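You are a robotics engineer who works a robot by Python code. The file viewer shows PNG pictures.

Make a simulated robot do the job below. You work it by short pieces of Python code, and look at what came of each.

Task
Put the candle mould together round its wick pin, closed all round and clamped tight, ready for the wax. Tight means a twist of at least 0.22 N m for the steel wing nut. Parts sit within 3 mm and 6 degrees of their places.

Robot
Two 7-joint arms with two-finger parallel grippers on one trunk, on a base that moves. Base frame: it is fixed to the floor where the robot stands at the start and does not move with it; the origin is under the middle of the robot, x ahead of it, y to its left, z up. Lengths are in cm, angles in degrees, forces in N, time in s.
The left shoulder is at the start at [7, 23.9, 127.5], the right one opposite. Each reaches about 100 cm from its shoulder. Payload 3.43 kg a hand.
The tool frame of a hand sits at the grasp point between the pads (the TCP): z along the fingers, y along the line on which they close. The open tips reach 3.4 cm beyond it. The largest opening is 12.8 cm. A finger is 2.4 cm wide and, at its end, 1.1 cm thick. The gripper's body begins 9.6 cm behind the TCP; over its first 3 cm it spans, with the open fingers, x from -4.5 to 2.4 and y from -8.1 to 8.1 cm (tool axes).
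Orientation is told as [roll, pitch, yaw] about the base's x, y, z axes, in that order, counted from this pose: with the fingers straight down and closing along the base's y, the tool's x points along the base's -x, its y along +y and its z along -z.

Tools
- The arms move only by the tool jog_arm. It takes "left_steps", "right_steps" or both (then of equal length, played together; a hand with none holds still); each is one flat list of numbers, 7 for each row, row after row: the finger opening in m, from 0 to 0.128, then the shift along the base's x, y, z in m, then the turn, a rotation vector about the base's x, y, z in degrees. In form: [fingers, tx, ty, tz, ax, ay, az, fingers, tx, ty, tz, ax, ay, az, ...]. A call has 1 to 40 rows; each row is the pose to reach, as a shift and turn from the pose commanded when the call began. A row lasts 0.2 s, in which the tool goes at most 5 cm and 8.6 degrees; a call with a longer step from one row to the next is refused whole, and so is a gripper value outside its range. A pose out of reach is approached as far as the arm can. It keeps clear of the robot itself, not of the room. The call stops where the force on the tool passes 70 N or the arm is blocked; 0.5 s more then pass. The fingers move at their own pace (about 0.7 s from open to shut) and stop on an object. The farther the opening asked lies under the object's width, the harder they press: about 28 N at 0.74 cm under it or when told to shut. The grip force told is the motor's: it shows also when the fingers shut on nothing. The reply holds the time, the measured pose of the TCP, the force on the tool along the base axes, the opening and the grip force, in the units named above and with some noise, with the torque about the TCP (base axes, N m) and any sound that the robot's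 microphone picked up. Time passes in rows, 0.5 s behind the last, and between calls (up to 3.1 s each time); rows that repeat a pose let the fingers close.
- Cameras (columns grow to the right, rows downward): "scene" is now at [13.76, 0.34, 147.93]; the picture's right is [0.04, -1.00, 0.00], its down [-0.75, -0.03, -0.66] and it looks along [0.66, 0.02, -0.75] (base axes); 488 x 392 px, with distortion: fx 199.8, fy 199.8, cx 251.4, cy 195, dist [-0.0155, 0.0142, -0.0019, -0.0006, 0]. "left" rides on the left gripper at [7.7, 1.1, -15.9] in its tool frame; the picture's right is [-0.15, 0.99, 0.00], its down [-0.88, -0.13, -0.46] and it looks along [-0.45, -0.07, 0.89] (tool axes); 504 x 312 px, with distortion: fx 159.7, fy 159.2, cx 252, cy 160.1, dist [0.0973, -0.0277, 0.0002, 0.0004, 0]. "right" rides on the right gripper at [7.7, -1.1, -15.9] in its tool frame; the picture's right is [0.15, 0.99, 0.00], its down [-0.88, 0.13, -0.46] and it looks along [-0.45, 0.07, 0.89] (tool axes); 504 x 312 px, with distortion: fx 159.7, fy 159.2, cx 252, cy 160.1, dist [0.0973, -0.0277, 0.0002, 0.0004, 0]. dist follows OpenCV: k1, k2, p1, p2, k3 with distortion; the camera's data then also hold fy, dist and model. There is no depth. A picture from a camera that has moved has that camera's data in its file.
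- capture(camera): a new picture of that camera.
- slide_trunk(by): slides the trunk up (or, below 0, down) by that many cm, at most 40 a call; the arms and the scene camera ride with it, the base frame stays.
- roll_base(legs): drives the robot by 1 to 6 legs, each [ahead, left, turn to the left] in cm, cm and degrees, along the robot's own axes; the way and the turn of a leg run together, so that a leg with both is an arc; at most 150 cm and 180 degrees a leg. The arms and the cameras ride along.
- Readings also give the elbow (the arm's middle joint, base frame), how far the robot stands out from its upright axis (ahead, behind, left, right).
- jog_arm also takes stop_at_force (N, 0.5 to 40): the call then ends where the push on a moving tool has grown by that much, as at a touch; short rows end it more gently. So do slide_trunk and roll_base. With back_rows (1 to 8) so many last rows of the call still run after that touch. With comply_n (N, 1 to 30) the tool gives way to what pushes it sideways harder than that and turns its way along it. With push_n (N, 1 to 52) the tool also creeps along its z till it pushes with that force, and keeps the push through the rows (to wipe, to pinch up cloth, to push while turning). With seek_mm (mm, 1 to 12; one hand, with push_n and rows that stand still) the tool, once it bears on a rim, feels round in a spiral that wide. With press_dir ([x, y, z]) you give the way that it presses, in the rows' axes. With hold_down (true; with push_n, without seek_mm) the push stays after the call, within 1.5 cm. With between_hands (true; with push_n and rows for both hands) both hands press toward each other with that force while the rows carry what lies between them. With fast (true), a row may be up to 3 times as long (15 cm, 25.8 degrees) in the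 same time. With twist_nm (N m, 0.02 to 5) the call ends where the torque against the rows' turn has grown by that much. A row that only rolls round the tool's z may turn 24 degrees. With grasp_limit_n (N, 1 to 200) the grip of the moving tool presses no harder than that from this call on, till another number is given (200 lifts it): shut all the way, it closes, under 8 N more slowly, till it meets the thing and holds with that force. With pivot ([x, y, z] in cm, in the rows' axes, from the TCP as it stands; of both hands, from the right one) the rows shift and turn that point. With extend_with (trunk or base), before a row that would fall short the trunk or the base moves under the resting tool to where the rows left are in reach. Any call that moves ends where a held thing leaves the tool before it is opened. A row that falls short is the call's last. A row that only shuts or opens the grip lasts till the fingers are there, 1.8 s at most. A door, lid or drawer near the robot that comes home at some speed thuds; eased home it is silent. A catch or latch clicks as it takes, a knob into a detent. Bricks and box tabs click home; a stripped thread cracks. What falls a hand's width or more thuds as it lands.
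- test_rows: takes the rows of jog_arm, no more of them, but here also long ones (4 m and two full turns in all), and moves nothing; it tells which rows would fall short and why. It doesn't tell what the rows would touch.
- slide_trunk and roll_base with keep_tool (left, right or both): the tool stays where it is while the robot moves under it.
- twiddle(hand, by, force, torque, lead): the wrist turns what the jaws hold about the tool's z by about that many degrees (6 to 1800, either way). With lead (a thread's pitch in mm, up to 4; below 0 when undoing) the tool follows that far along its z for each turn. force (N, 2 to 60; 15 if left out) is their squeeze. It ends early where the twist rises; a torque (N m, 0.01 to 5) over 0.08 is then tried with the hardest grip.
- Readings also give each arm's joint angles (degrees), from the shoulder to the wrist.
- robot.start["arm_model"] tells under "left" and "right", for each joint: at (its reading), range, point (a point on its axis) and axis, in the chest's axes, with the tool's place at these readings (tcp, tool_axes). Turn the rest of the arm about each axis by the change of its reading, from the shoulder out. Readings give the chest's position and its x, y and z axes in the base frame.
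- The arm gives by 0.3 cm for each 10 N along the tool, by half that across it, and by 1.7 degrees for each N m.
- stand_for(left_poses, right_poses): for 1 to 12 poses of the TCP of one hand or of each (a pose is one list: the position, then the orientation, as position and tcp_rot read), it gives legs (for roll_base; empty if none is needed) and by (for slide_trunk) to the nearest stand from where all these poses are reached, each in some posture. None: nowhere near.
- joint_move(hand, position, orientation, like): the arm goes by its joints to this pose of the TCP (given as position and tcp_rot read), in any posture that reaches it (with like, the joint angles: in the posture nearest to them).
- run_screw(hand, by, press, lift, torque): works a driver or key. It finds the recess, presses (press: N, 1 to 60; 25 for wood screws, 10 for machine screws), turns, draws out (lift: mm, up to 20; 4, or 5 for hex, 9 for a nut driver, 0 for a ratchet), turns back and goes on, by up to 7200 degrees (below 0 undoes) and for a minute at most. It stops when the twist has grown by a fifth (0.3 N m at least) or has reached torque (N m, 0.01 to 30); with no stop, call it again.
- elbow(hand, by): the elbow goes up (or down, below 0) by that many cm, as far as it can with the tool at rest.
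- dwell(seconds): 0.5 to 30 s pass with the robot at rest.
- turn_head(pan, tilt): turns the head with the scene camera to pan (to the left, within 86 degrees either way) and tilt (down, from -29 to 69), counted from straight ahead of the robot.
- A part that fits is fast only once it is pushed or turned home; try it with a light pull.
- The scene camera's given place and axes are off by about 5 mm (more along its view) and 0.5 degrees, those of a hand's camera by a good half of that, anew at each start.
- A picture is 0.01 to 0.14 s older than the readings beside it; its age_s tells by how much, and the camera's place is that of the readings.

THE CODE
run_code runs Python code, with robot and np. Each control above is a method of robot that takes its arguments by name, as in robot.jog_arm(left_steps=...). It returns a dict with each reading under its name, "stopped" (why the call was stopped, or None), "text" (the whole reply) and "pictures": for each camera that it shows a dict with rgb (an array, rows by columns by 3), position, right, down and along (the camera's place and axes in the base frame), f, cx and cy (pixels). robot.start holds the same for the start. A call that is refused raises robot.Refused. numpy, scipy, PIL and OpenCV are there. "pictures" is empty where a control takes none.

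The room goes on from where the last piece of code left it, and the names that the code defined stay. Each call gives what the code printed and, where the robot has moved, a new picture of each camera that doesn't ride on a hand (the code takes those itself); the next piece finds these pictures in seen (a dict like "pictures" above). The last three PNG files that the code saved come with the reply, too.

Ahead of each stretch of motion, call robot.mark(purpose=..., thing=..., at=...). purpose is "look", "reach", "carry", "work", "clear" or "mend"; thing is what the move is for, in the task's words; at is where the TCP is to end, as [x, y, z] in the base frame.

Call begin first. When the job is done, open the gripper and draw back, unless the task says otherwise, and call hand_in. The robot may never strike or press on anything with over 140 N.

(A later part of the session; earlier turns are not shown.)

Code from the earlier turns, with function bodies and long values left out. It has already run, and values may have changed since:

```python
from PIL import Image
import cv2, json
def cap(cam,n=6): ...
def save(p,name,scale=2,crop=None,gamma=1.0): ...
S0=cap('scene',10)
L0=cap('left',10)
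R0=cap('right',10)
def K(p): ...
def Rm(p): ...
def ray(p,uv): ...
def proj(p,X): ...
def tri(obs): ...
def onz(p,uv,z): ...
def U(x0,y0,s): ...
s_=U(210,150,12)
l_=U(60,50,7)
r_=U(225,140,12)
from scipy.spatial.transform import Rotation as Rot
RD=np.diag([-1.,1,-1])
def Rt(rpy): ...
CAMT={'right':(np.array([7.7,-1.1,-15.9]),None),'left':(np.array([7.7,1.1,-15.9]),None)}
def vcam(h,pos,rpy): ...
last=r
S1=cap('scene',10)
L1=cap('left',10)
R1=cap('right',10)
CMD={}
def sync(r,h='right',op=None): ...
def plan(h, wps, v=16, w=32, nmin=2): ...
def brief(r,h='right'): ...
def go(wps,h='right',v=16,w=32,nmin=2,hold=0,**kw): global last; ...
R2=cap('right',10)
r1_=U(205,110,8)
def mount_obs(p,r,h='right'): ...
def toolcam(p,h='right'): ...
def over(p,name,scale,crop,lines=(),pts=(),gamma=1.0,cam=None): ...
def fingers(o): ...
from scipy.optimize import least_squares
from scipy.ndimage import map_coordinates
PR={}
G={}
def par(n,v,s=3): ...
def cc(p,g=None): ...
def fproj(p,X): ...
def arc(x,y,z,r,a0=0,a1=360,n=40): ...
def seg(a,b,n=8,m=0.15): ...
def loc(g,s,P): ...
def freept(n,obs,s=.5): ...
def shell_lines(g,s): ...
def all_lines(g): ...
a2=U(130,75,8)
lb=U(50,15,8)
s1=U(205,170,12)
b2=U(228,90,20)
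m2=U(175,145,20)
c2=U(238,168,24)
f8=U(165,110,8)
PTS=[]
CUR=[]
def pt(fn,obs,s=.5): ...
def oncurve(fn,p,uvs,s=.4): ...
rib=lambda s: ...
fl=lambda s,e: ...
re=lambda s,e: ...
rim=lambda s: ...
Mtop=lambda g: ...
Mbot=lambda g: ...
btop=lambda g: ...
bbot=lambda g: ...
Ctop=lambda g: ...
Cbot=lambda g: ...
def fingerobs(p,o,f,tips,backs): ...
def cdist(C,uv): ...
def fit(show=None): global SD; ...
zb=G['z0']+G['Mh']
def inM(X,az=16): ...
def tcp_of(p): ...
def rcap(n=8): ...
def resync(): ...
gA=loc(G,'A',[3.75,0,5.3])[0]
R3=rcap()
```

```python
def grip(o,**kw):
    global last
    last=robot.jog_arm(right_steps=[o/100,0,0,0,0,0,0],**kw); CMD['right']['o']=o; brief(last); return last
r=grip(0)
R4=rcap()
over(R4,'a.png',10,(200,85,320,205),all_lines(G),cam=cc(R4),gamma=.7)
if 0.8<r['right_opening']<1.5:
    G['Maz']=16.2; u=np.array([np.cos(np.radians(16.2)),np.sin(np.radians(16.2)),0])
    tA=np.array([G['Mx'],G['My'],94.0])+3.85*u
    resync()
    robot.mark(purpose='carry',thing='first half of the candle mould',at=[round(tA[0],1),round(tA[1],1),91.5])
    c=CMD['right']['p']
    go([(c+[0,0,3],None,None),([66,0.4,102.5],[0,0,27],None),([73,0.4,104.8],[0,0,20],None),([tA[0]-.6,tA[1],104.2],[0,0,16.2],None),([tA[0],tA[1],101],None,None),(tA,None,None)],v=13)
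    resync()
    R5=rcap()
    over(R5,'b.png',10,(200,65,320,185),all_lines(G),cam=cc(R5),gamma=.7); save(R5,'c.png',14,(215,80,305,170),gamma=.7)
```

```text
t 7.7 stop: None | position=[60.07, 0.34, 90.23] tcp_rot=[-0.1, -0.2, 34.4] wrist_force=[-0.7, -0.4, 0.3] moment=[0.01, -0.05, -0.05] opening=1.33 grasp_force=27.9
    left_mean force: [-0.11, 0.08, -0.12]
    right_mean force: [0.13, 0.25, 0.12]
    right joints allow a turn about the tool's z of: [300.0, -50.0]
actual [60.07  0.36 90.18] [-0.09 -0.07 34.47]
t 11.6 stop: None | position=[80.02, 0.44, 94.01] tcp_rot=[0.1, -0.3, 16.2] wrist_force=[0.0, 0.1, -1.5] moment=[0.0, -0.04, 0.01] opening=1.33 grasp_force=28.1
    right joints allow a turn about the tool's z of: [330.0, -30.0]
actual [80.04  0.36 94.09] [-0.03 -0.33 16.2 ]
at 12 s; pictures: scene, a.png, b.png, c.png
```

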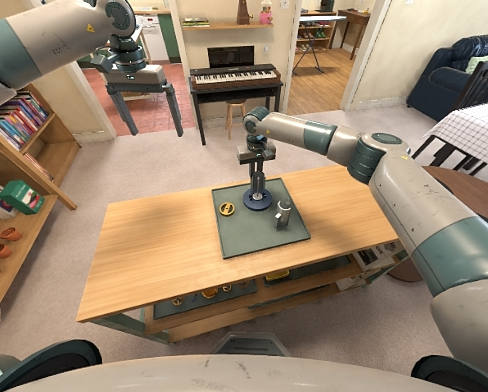

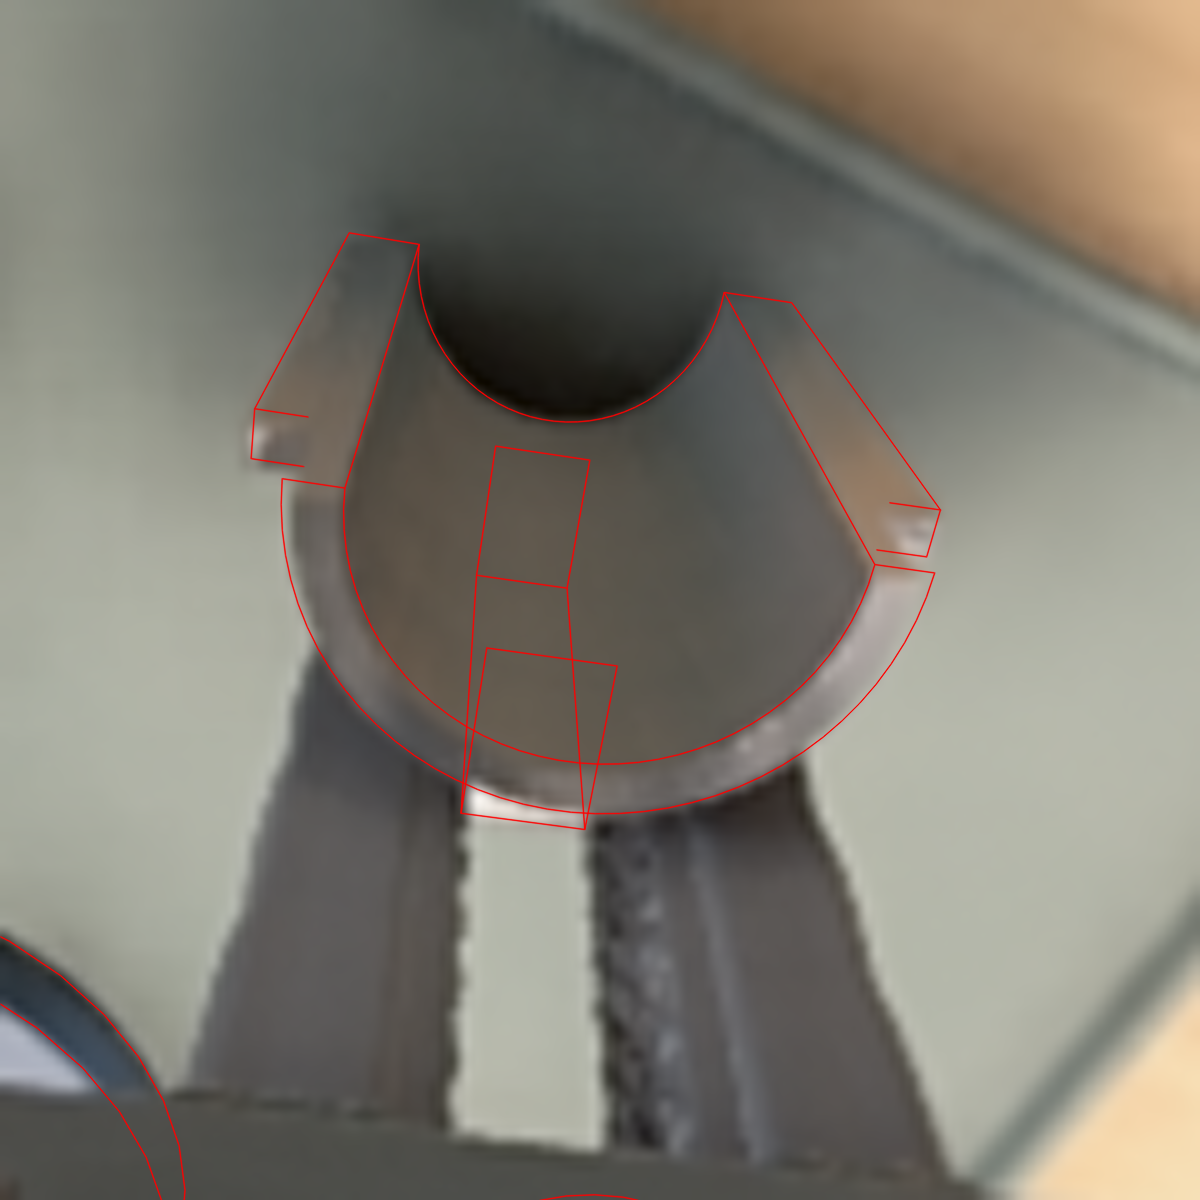

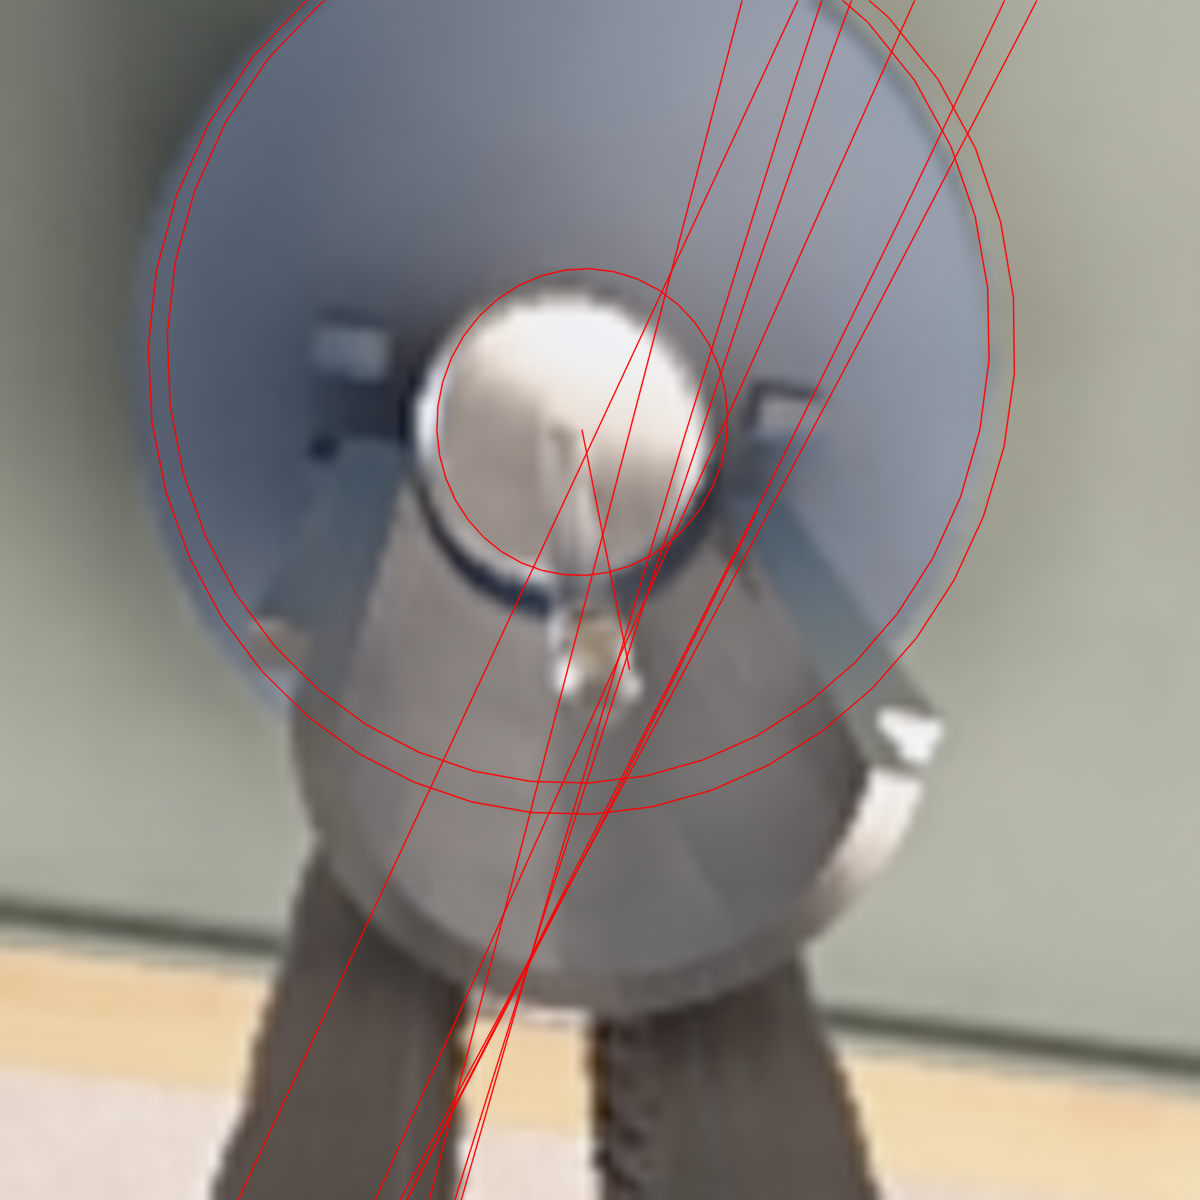

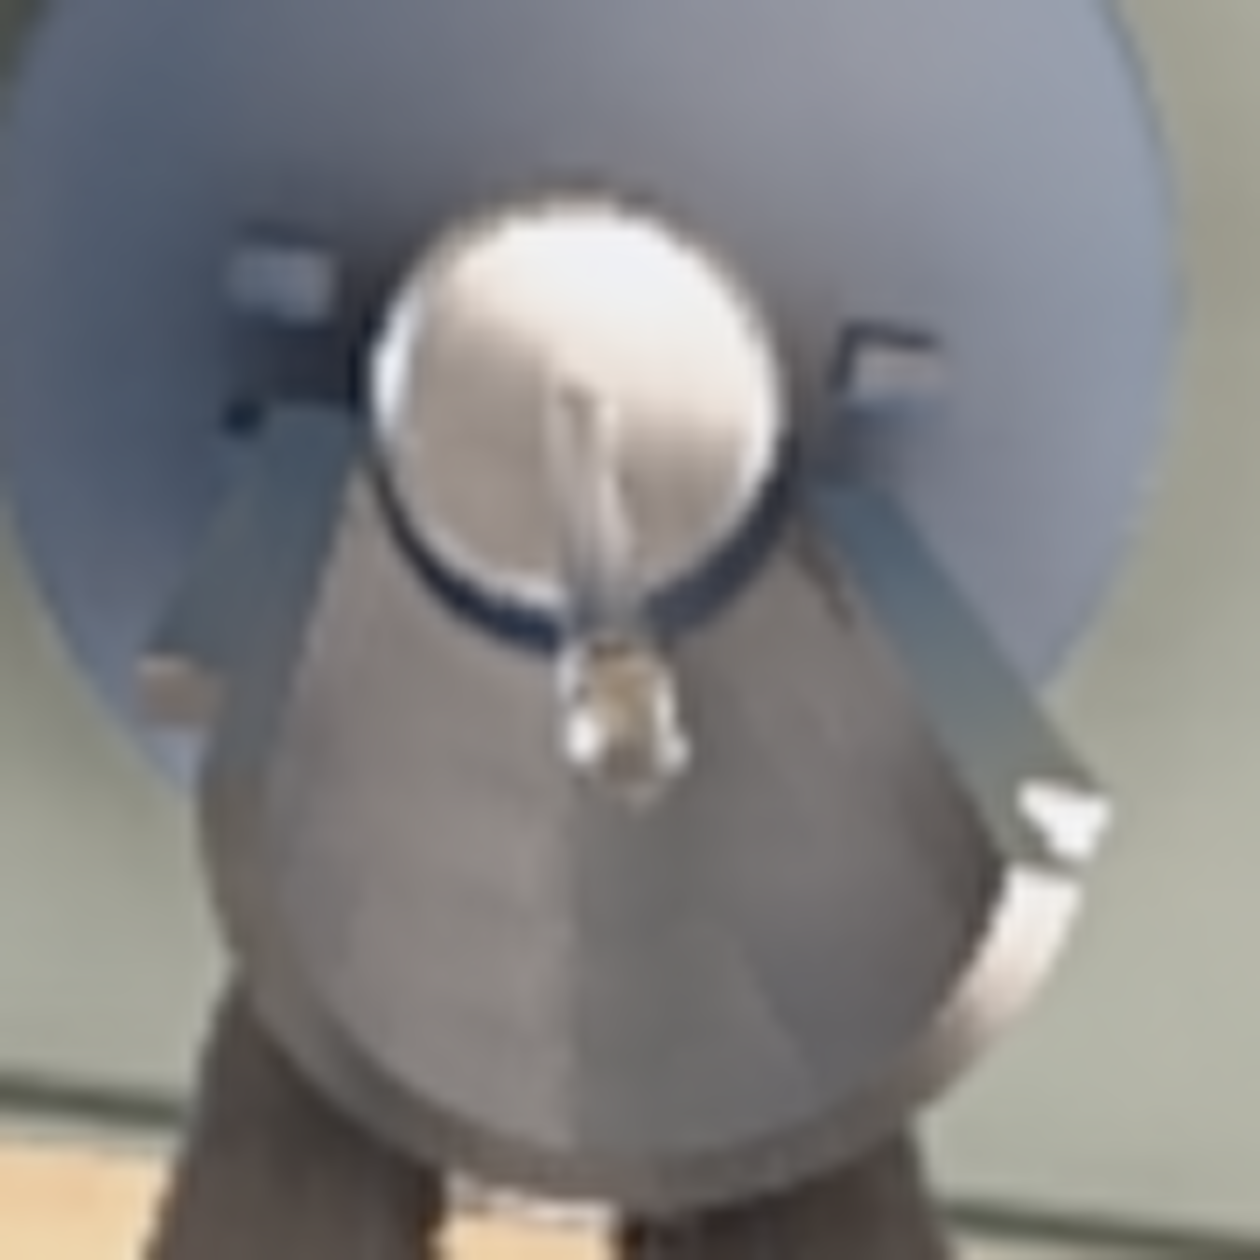

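```python
def snap(p,X,cam=None,w=2.5,off=(0,0),thr=6,pol=0):
    cam=cam or cc(p); uv=fproj(cam,np.array(X,float))+off; t=np.gradient(uv,axis=0); t/=np.linalg.norm(t,axis=1)[:,None]; n=np.c_[-t[:,1],t[:,0]]
    s=np.arange(-w-.5,w+.51,.1); out=[]
    Q=uv[:,None]+s[None,:,None]*n[:,None]
    pr=np.stack([map_coordinates(p['rgb'][...,c],[Q[...,1],Q[...,0]],order=3,mode='nearest') for c in range(3)],-1)
    for k in range(len(uv)):
        d=pr[k,10:]-pr[k,:-10]; gm=np.linalg.norm(d,axis=1) if not pol else pol*d.sum(1)/1.7
        i=gm.argmax()
        if gm[i]>thr and 0<i<len(gm)-1: out.append(uv[k]+s[i+5]*n[k])
    return np.array(out)
def showpts(p,name,scale,crop,UV,lines=(),cam=None,gamma=.7):
    a=over(p,None,scale,crop,lines,cam=cam or cc(p),gamma=gamma)
    for u in np.vstack([x for x in UV if len(x)]):
        q=(u-crop[:2]+.5)*scale-.5; cv2.circle(a,(int(round(q[0])),int(round(q[1]))),2,(0,255,0),-1)
    Image.fromarray(a).save(name)
def base_lines(g): return all_lines(g)[-6:-2]
zb=G['z0']+G['Mh']
e1=snap(R5,arc(G['Mx'],G['My'],zb,G['MR'],75,320,40),off=(-1.8,.9),w=2)
e2=snap(R5,arc(G['Mx'],G['My'],G['z0']+G['bh'],G['bR'],45,360,24),off=(-1.8,.9),w=2)
e3=snap(R3,arc(G['Mx'],G['My'],zb,G['MR'],150,245,12),w=2)
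c5=U(215,80,14)
showpts(R5,'a.png',10,(200,45,320,165),[e1,e2],base_lines(G))
eA=[snap(R3,loc(G,'A',arc(0,0,0,G['Ri'],-70,70,12)),w=1.5),snap(R3,loc(G,'A',arc(0,0,G['H'],G['Ri'],-85,85,14)),w=1.5),snap(R3,loc(G,'A',arc(0,0,G['H'],G['Ro'],-85,85,14)),w=1.5)]
eB=[snap(R3,loc(G,'B',arc(0,0,G['H'],G['Ri'],-85,85,14)),w=2),snap(R3,loc(G,'B',arc(0,0,G['H'],G['Ro'],-85,85,14)),w=2)]
showpts(R3,'b.png',6,(60,80,310,200),eA+eB+[e3],all_lines(G))
save(R5,'c.png',3)
```

```text
at 12 s; pictures: a.png, b.png, c.png
```

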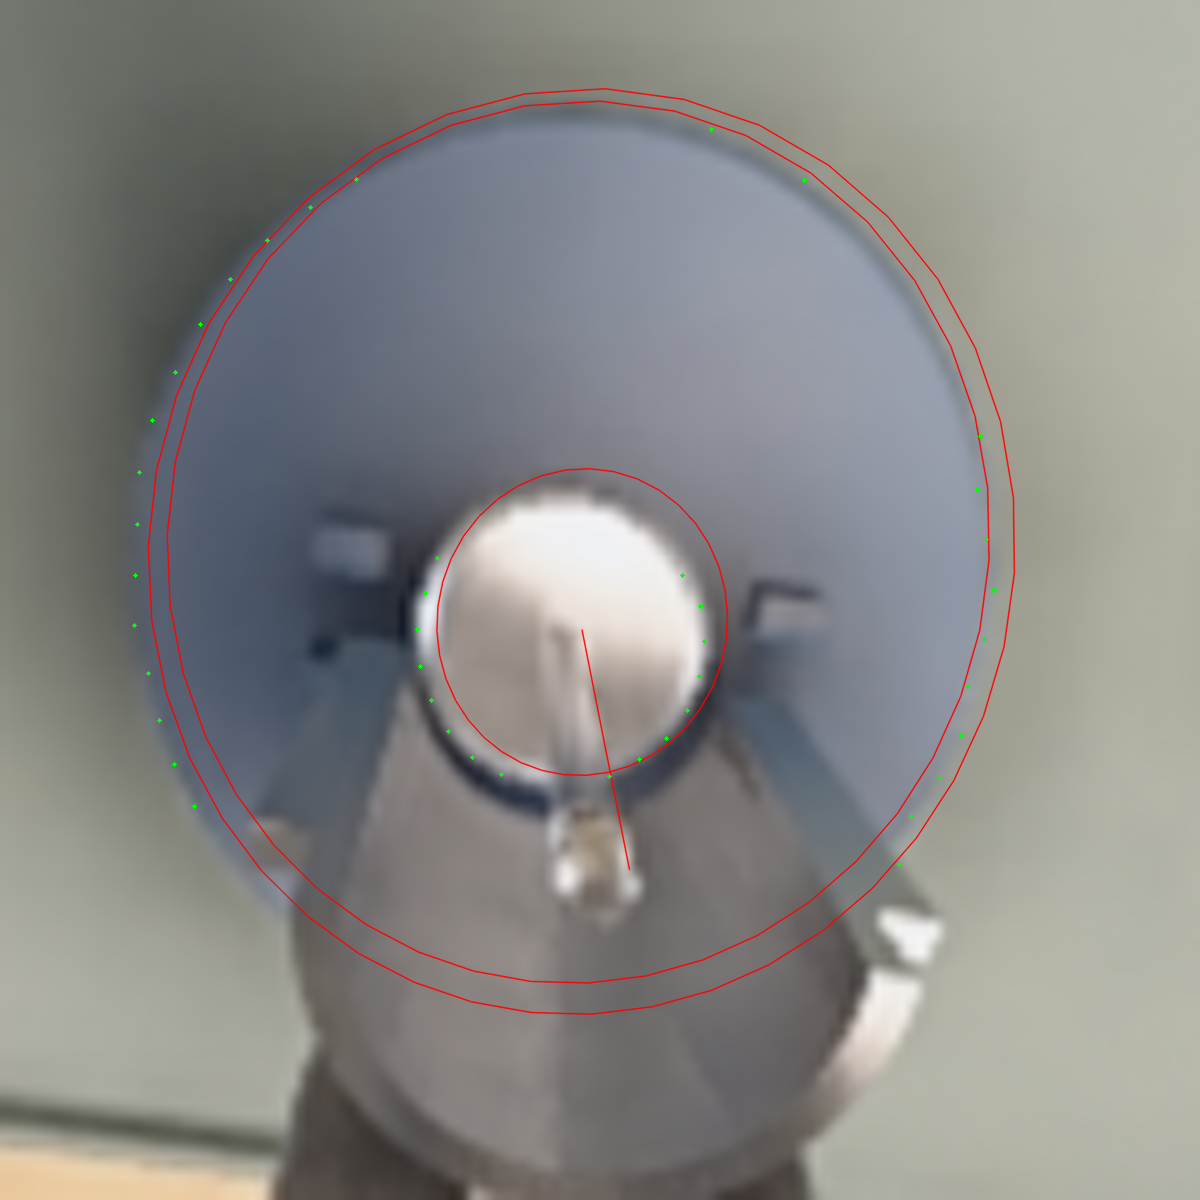

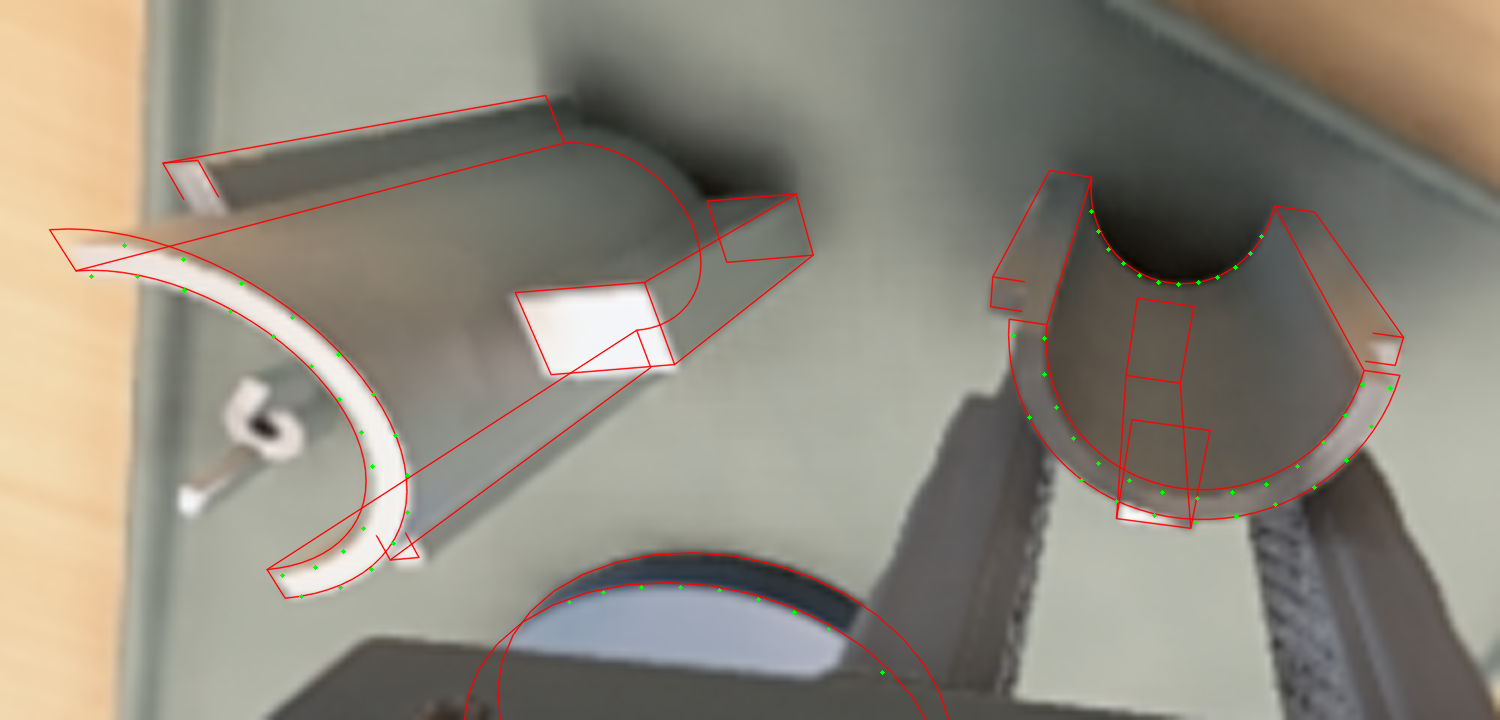

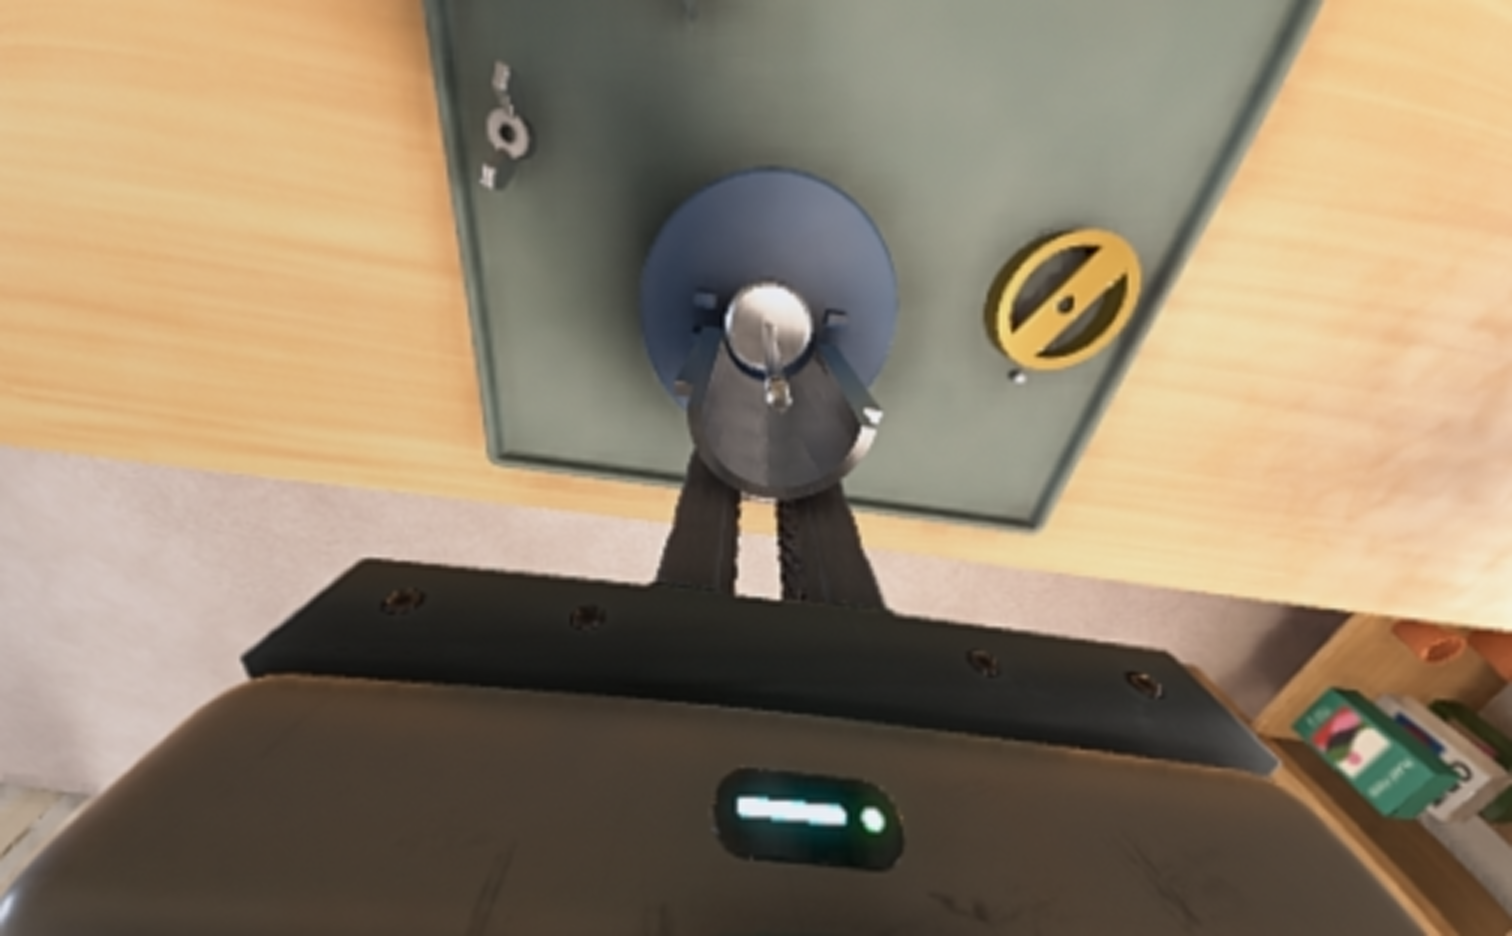

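```python
save(R5,'a.png',18,(145,12,195,72),gamma=.8); save(R5,'b.png',16,(320,68,390,133),gamma=.8); save(R5,'c.png',6,(150,135,365,190),gamma=.8)
```

```text
at 12 s; pictures: a.png, b.png, c.png
```

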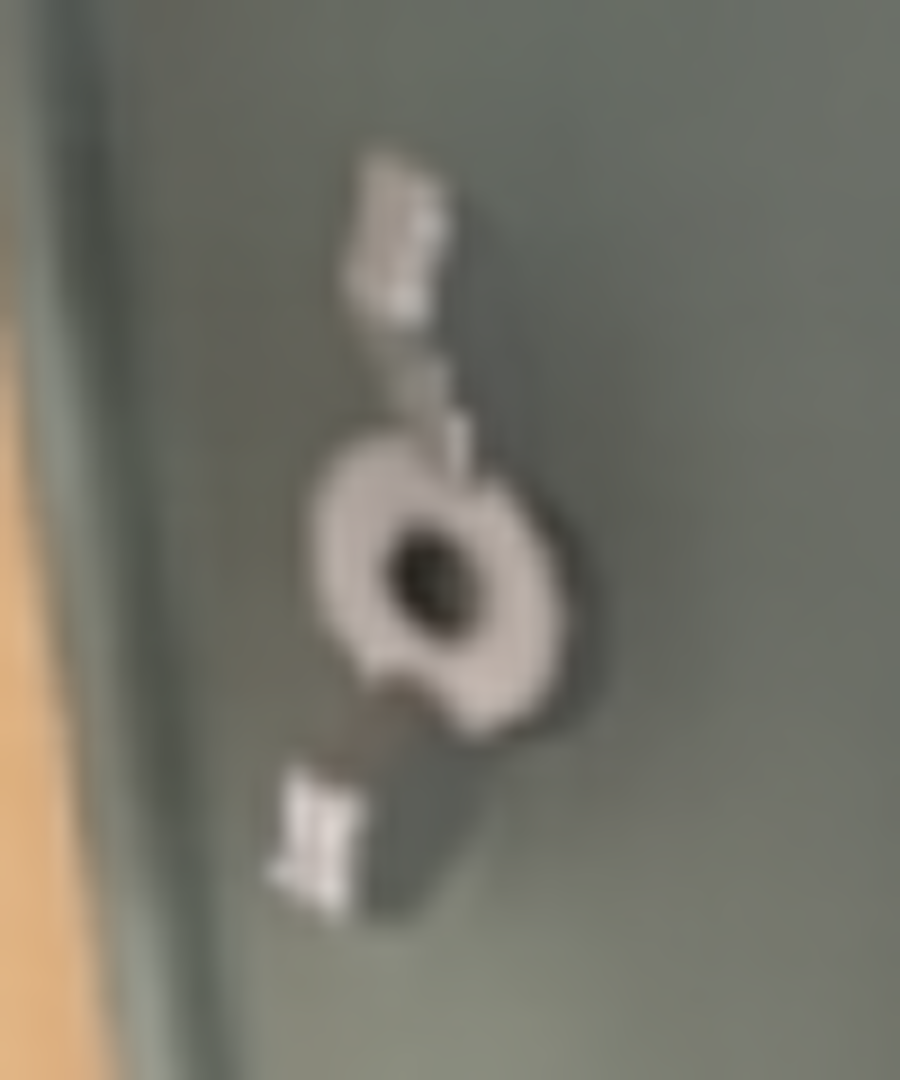

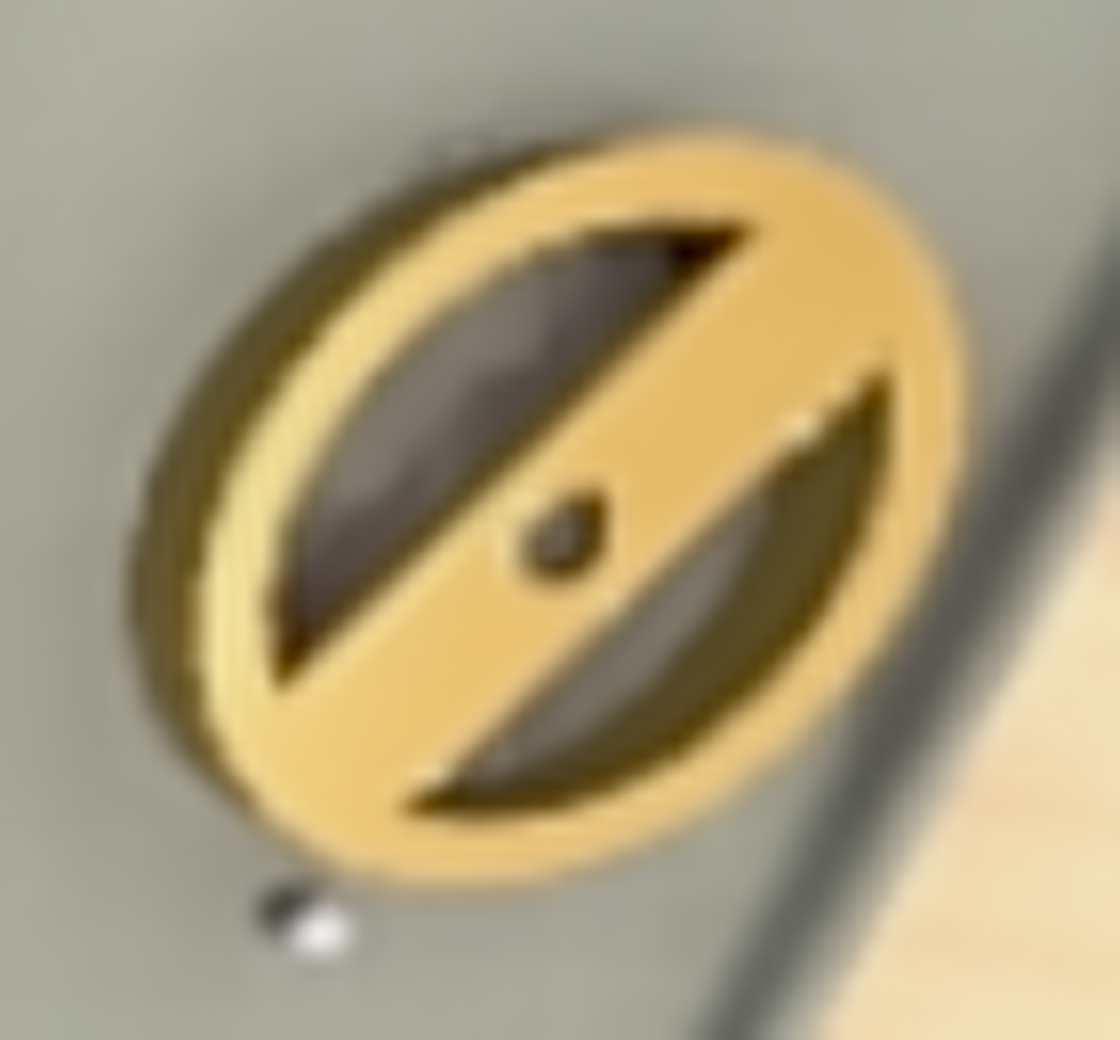

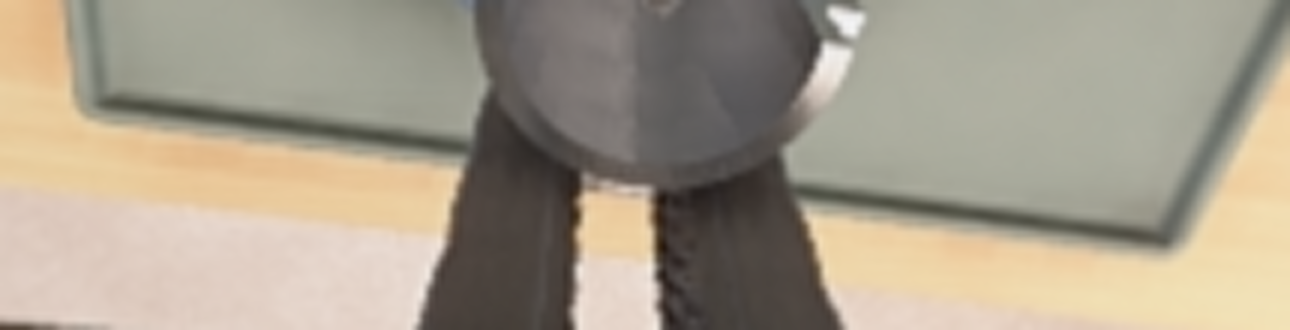

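```python
n5=U(145,12,18); k5=U(320,68,16); t5=U(150,135,6); a5=U(200,45,10); b3=U(60,80,6)
P3=lambda n:(lambda g:[g[n+'0'],g[n+'1'],g[n+'2']])
pt(P3('N'),[(R5,n5(436,582)),(R3,b3(265,426))],.4)
pt(P3('speck'),[(R5,k5(322,928))]); pt(P3('t_fr'),[(R5,t5(78,118))],.8); pt(P3('t_fl'),[(R5,t5(1188,255))],.8)
pt(P3('t_nl'),[(R3,U(140,20,6)(1312,712))],.8)
pt(lambda g:[g['Cx'],g['Cy'],g['z0']+g['Ch']],[(R5,k5(565,537))],.3)
eC=snap(R5,arc(G['Cx'],G['Cy'],G['z0']+G['Ch'],G['CR'],0,350,30),off=np.array(k5(565,537))-fproj(cc(R5),np.array([G['Cx'],G['Cy'],G['z0']+G['Ch']]))[0],w=1.5)
oncurve(Ctop,R5,eC,.5); oncurve(Cbot,R5,[k5(*u) for u in [(128,600),(165,440),(270,290),(420,180),(160,740)]],.5)
oncurve(Mtop,R5,list(e1)+[a5(560,118),a5(450,133),a5(900,272)],.5); oncurve(btop,R5,list(e2)+[a5(560,482),a5(640,508)],.5); oncurve(Mtop,R3,e3[:-1] if e3[-1][0]>200 else e3[1:],.5)
pt(lambda g:[g['Mx'],g['My'],g['z0']+g['ph']],[(R5,c5(630,745))],.6)
oncurve(lambda g:loc(g,'A',arc(0,0,0,g['Ri'],-100,100,60)),R3,eA[0],.5)
for s,(ei,eo) in (('A',eA[1:]),('B',eB)):
    oncurve(lambda g,s=s:loc(g,s,arc(0,0,g['H'],g['Ri'],-100,100,60)),R3,ei,.6); oncurve(lambda g,s=s:loc(g,s,arc(0,0,g['H'],g['Ro'],-100,100,60)),R3,eo,.6)
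pt(re('B',1),[(R3,b3(76,259))],.8); pt(re('B',-1),[(R3,b3(283,587))],.8); pt(rib('B'),[(R3,b3(594,331))]); pt(fl('B',1),[(R3,b3(202,188))],.8); pt(fl('B',-1),[(R3,b3(405,548))],.8)
freept('W1',[(R5,n5(395,240)),(L1,lb(347,839)),(R3,b3(252,393)),(R2,a2(193,432))],.6)
freept('W2',[(R5,n5(318,842)),(L1,lb(403,926)),(R3,b3(191,500)),(R2,a2(128,538)),(S1,s1(989,345))],.6)
fit()
showpts(R5,'a.png',10,(200,45,320,165),[e1,e2],base_lines(G))
over(R2,'b.png',8,(130,75,310,210),all_lines(G),cam=cc(R2),gamma=.7)
```

```text
rms 0.74 max 6.9
st0=-0.10±0.29, sa0=-0.14±0.21, st1=-0.33±0.29, sa1=0.54±0.21, st2=-1.40±0.28, sa2=0.02±0.20, lt0=0.35±0.17, la0=-0.05±0.17, lt1=-0.10±0.18, la1=0.23±0.18, lt2=-0.74±0.21, la2=0.25±0.15, rt0=-0.13±0.02, ra0=-0.32±0.05, rt1=0.05±0.04, ra1=0.13±0.05, rt2=-0.27±0.15, ra2=0.10±0.05, z0=85.15±0.16, Ax=56.86±0.04, Ay=-1.90±0.04, Bx=66.08±0.05, By=-10.13±0.04, Ri=1.99±0.01, Ro=2.37±0.01, H=10.00±0.06, rt=0.64±0.03, rr=4.23±0.04, rh=6.91±0.07, fw=2.87±0.04, ft=0.38±0.06, fh=8.33±0.07, Mx=76.29±0.05, My=-0.87±0.03, MR=5.96±0.02, Mh=1.46±0.07, bR=1.97±0.02, bh=2.26±0.08, ph=12.87±0.11, Cx=70.15±0.05, Cy=11.03±0.05, CR=2.93±0.02, Ch=1.49±0.07, Aaz=33.95±0.48, Baz=138.68±0.37, Maz=15.00±20.00, speck0=73.64±0.07, speck1=11.93±0.09, speck2=85.83±0.20, N0=74.25±0.06, N1=-13.18±0.05, N2=86.11±0.17, fW=1.12±0.03, fZ=3.42±0.05, fO=0.21±0.05, W10=72.64±0.07, W11=-13.25±0.07, W12=87.10±0.19, W20=75.88±0.08, W21=-13.14±0.07, W22=87.23±0.19
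at 12 s; pictures: a.png, b.png
```

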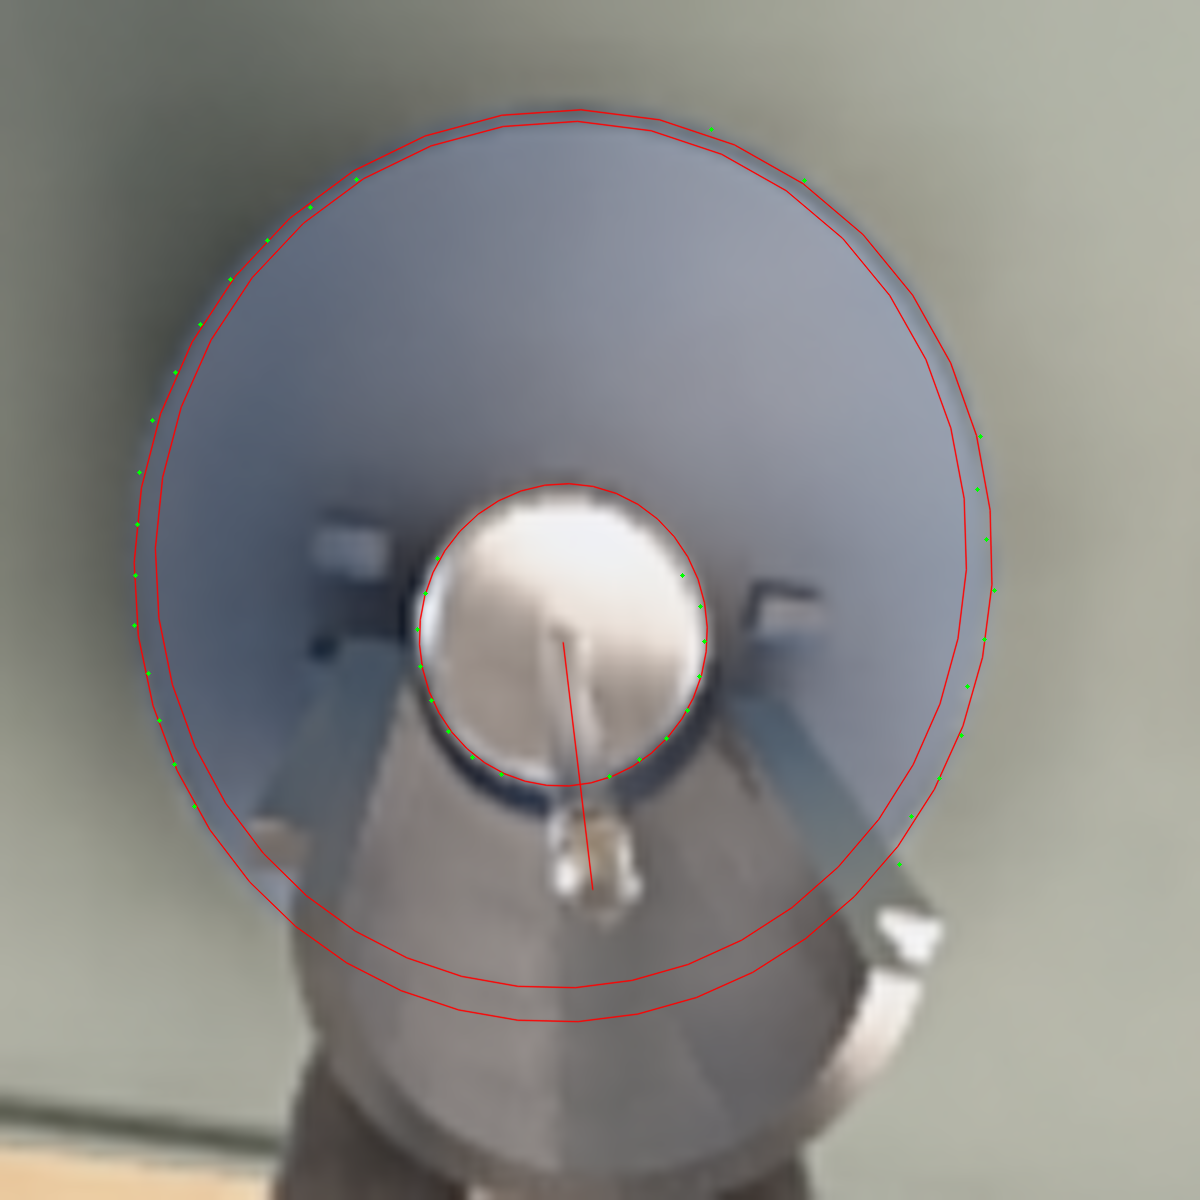

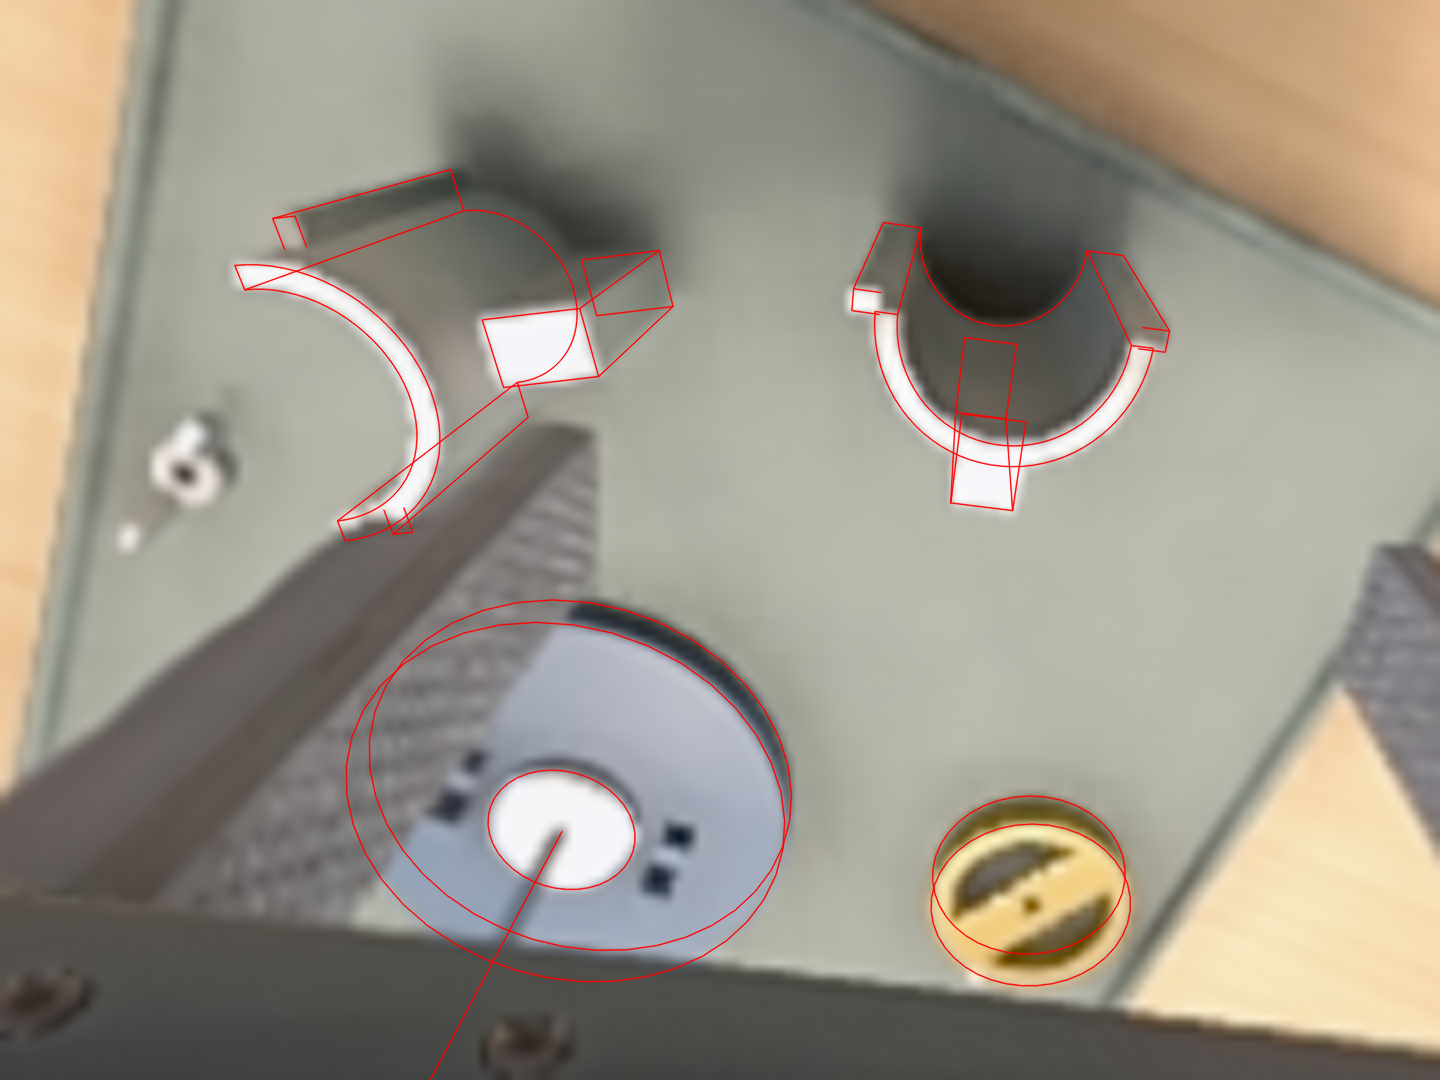

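```python
def addoff(p,name,sp=.12,sa=.1):
    p['id']=name
    for i in range(3): par(f'o{name}t{i}',0,sp); par(f'o{name}a{i}',0,sa)
def rv(v):
    return cv2.Rodrigues(np.radians(np.array(v,float)))[0]
def cc(p,g=None):
    g=g or G; k=p['k']
    if '_M' not in p or p.get('_Mid')!=id(p): p['_M']=Rm(p); p['_Mid']=id(p)
    M=p['_M']; q={a:b for a,b in p.items() if a not in('_M','_Mid')}
    pos=p['position']+M.T@np.array([g[f'{k}t{i}'] for i in range(3)])
    M=rv([g[f'{k}a{i}'] for i in range(3)]).T@M
    if 'id' in p:
        n=p['id']; pos=pos+[g[f'o{n}t{i}'] for i in range(3)]; M=M@rv([g[f'o{n}a{i}'] for i in range(3)]).T
    q['position']=pos; q['right'],q['down'],q['along']=M
    return q
for n in ('S0','S1','L0','L1','R0','R1','R2','R3'): addoff(globals()[n],n,.15)
# R5 (over the mould base) is the reference
TC=toolcam({k:v for k,v in R5.items() if k not in ('id','_M','_Mid','rgb')}); TC['k']='r'
def held(n,sgn):
    # shell frame -> tool frame ; sgn=+1: rib points along tool -x
    def f(g,P):
        P=np.atleast_2d(np.array(P,float))-[3.75,0,5.3]
        Q=P*[-sgn,sgn,-1]
        return Q@rv([g[n+'rx'],g[n+'ry'],g[n+'rz']]).T+[g[n+'x'],g[n+'y'],g[n+'z']]
    for k,s in dict(x=.3,y=.1,z=.3,rx=.15,ry=.4,rz=.5).items(): par(n+k,0,s)
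    return f
hA=held('hA',1)
tcam=cc(TC)
E=[]
for fn,w in [(lambda g:arc(0,0,0,g['Ri'],-75,-20,6),1.5),(lambda g:arc(0,0,0,g['Ri'],30,75,6),1.5),(lambda g:arc(0,0,g['H'],g['Ri'],20,85,7),1.5),(lambda g:arc(0,0,g['H'],g['Ro'],-85,85,16),1.5),
             (lambda g:seg([0,g['fw'],0],[0,g['fw'],g['fh']]),1.5),(lambda g:seg([0,-g['Ri'],0],[0,-g['Ri'],5]),1.5),(lambda g:seg([0,-g['Ri'],0],[0,-g['fw'],0],3,.3),1.5),(lambda g:seg([0,g['Ri'],g['H']],[0,g['Ro'],g['H']],2,.35),1.5)]:
    e=snap(R5,hA(G,fn(G)),cam=tcam,w=w); E.append(e)
    def ext(g,fn=fn):
        P=fn(g); P=np.vstack([2*P[0]-P[1],P,2*P[-1]-P[-2]]); 
        from scipy.interpolate import CubicSpline
        return hA(g,P)
    if len(e): oncurve(ext,TC,e,.5)
fit(show=('r','z0','R','H','M','b','ph','C','f','hA','N','B','A','oR2t','oR3t','W'))
def toW(p,P): return p['tcp']+np.atleast_2d(P)@Rt(p['rpy']).T
showpts(R5,'a.png',12,(215,75,305,175),E,base_lines(G)+shell_lines(G,lambda P:toW(R5,hA(G,P))))
for z in (0,G['H']): print(z,inM(toW(R5,hA(G,[0,0,z]))[0],16.2),toW(R5,hA(G,[0,0,z]))[0].round(2))
zb=G['z0']+G['Mh']
print([inM(onz(cc(R5),c5(*u),zb+1.2),16.2) for u in [(228,243),(335,255),(330,322),(222,305),(850,347),(948,358),(940,410),(845,400)]])
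```

```text
rms 0.59 max 4.4
rt0=-0.14±0.04, ra0=-0.21±0.11, rt1=0.06±0.05, ra1=0.16±0.10, rt2=0.34±0.11, ra2=0.06±0.10, z0=84.60±0.15, Ax=57.15±0.07, Ay=-1.86±0.06, Bx=66.36±0.06, By=-10.08±0.05, Ri=1.98±0.01, Ro=2.36±0.01, H=10.00±0.08, rt=0.64±0.03, rr=4.24±0.04, rh=6.93±0.08, fw=2.84±0.03, ft=0.39±0.06, fh=8.35±0.08, Mx=76.52±0.05, My=-0.77±0.03, MR=5.96±0.03, Mh=1.48±0.07, bR=1.96±0.02, bh=2.31±0.08, ph=12.93±0.12, Cx=70.36±0.05, Cy=11.12±0.07, CR=2.93±0.02, Ch=1.53±0.07, Aaz=34.29±0.47, Baz=138.56±0.40, Maz=15.00±20.00, N0=74.50±0.06, N1=-13.10±0.06, N2=85.58±0.16, fW=1.11±0.02, fZ=3.39±0.05, fO=0.02±0.03, W10=72.89±0.07, W11=-13.16±0.08, W12=86.59±0.18, W20=76.13±0.08, W21=-13.06±0.08, W22=86.71±0.18, oR2t0=0.14±0.07, oR2t1=-0.10±0.06, oR2t2=-0.04±0.07, oR3t0=0.08±0.07, oR3t1=-0.14±0.05, oR3t2=-0.02±0.06, hAx=-0.10±0.05, hAy=0.01±0.03, hAz=0.31±0.16, hArx=-0.06±0.13, hAry=0.21±0.22, hArz=0.00±0.37
0 [0.06 0.12] [76.54 -0.65 88.48]
9.999208158529022 [0.04 0.11] [76.52 -0.66 98.48]
[array([-1.03, -3.44]), array([-1.08, -2.45]), array([-0.5 , -2.44]), array([-0.49, -3.45]), array([-0.99,  2.45]), array([-1.02,  3.38]), array([-0.55,  3.42]), array([-0.51,  2.51])]
at 12 s; pictures: a.png
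```

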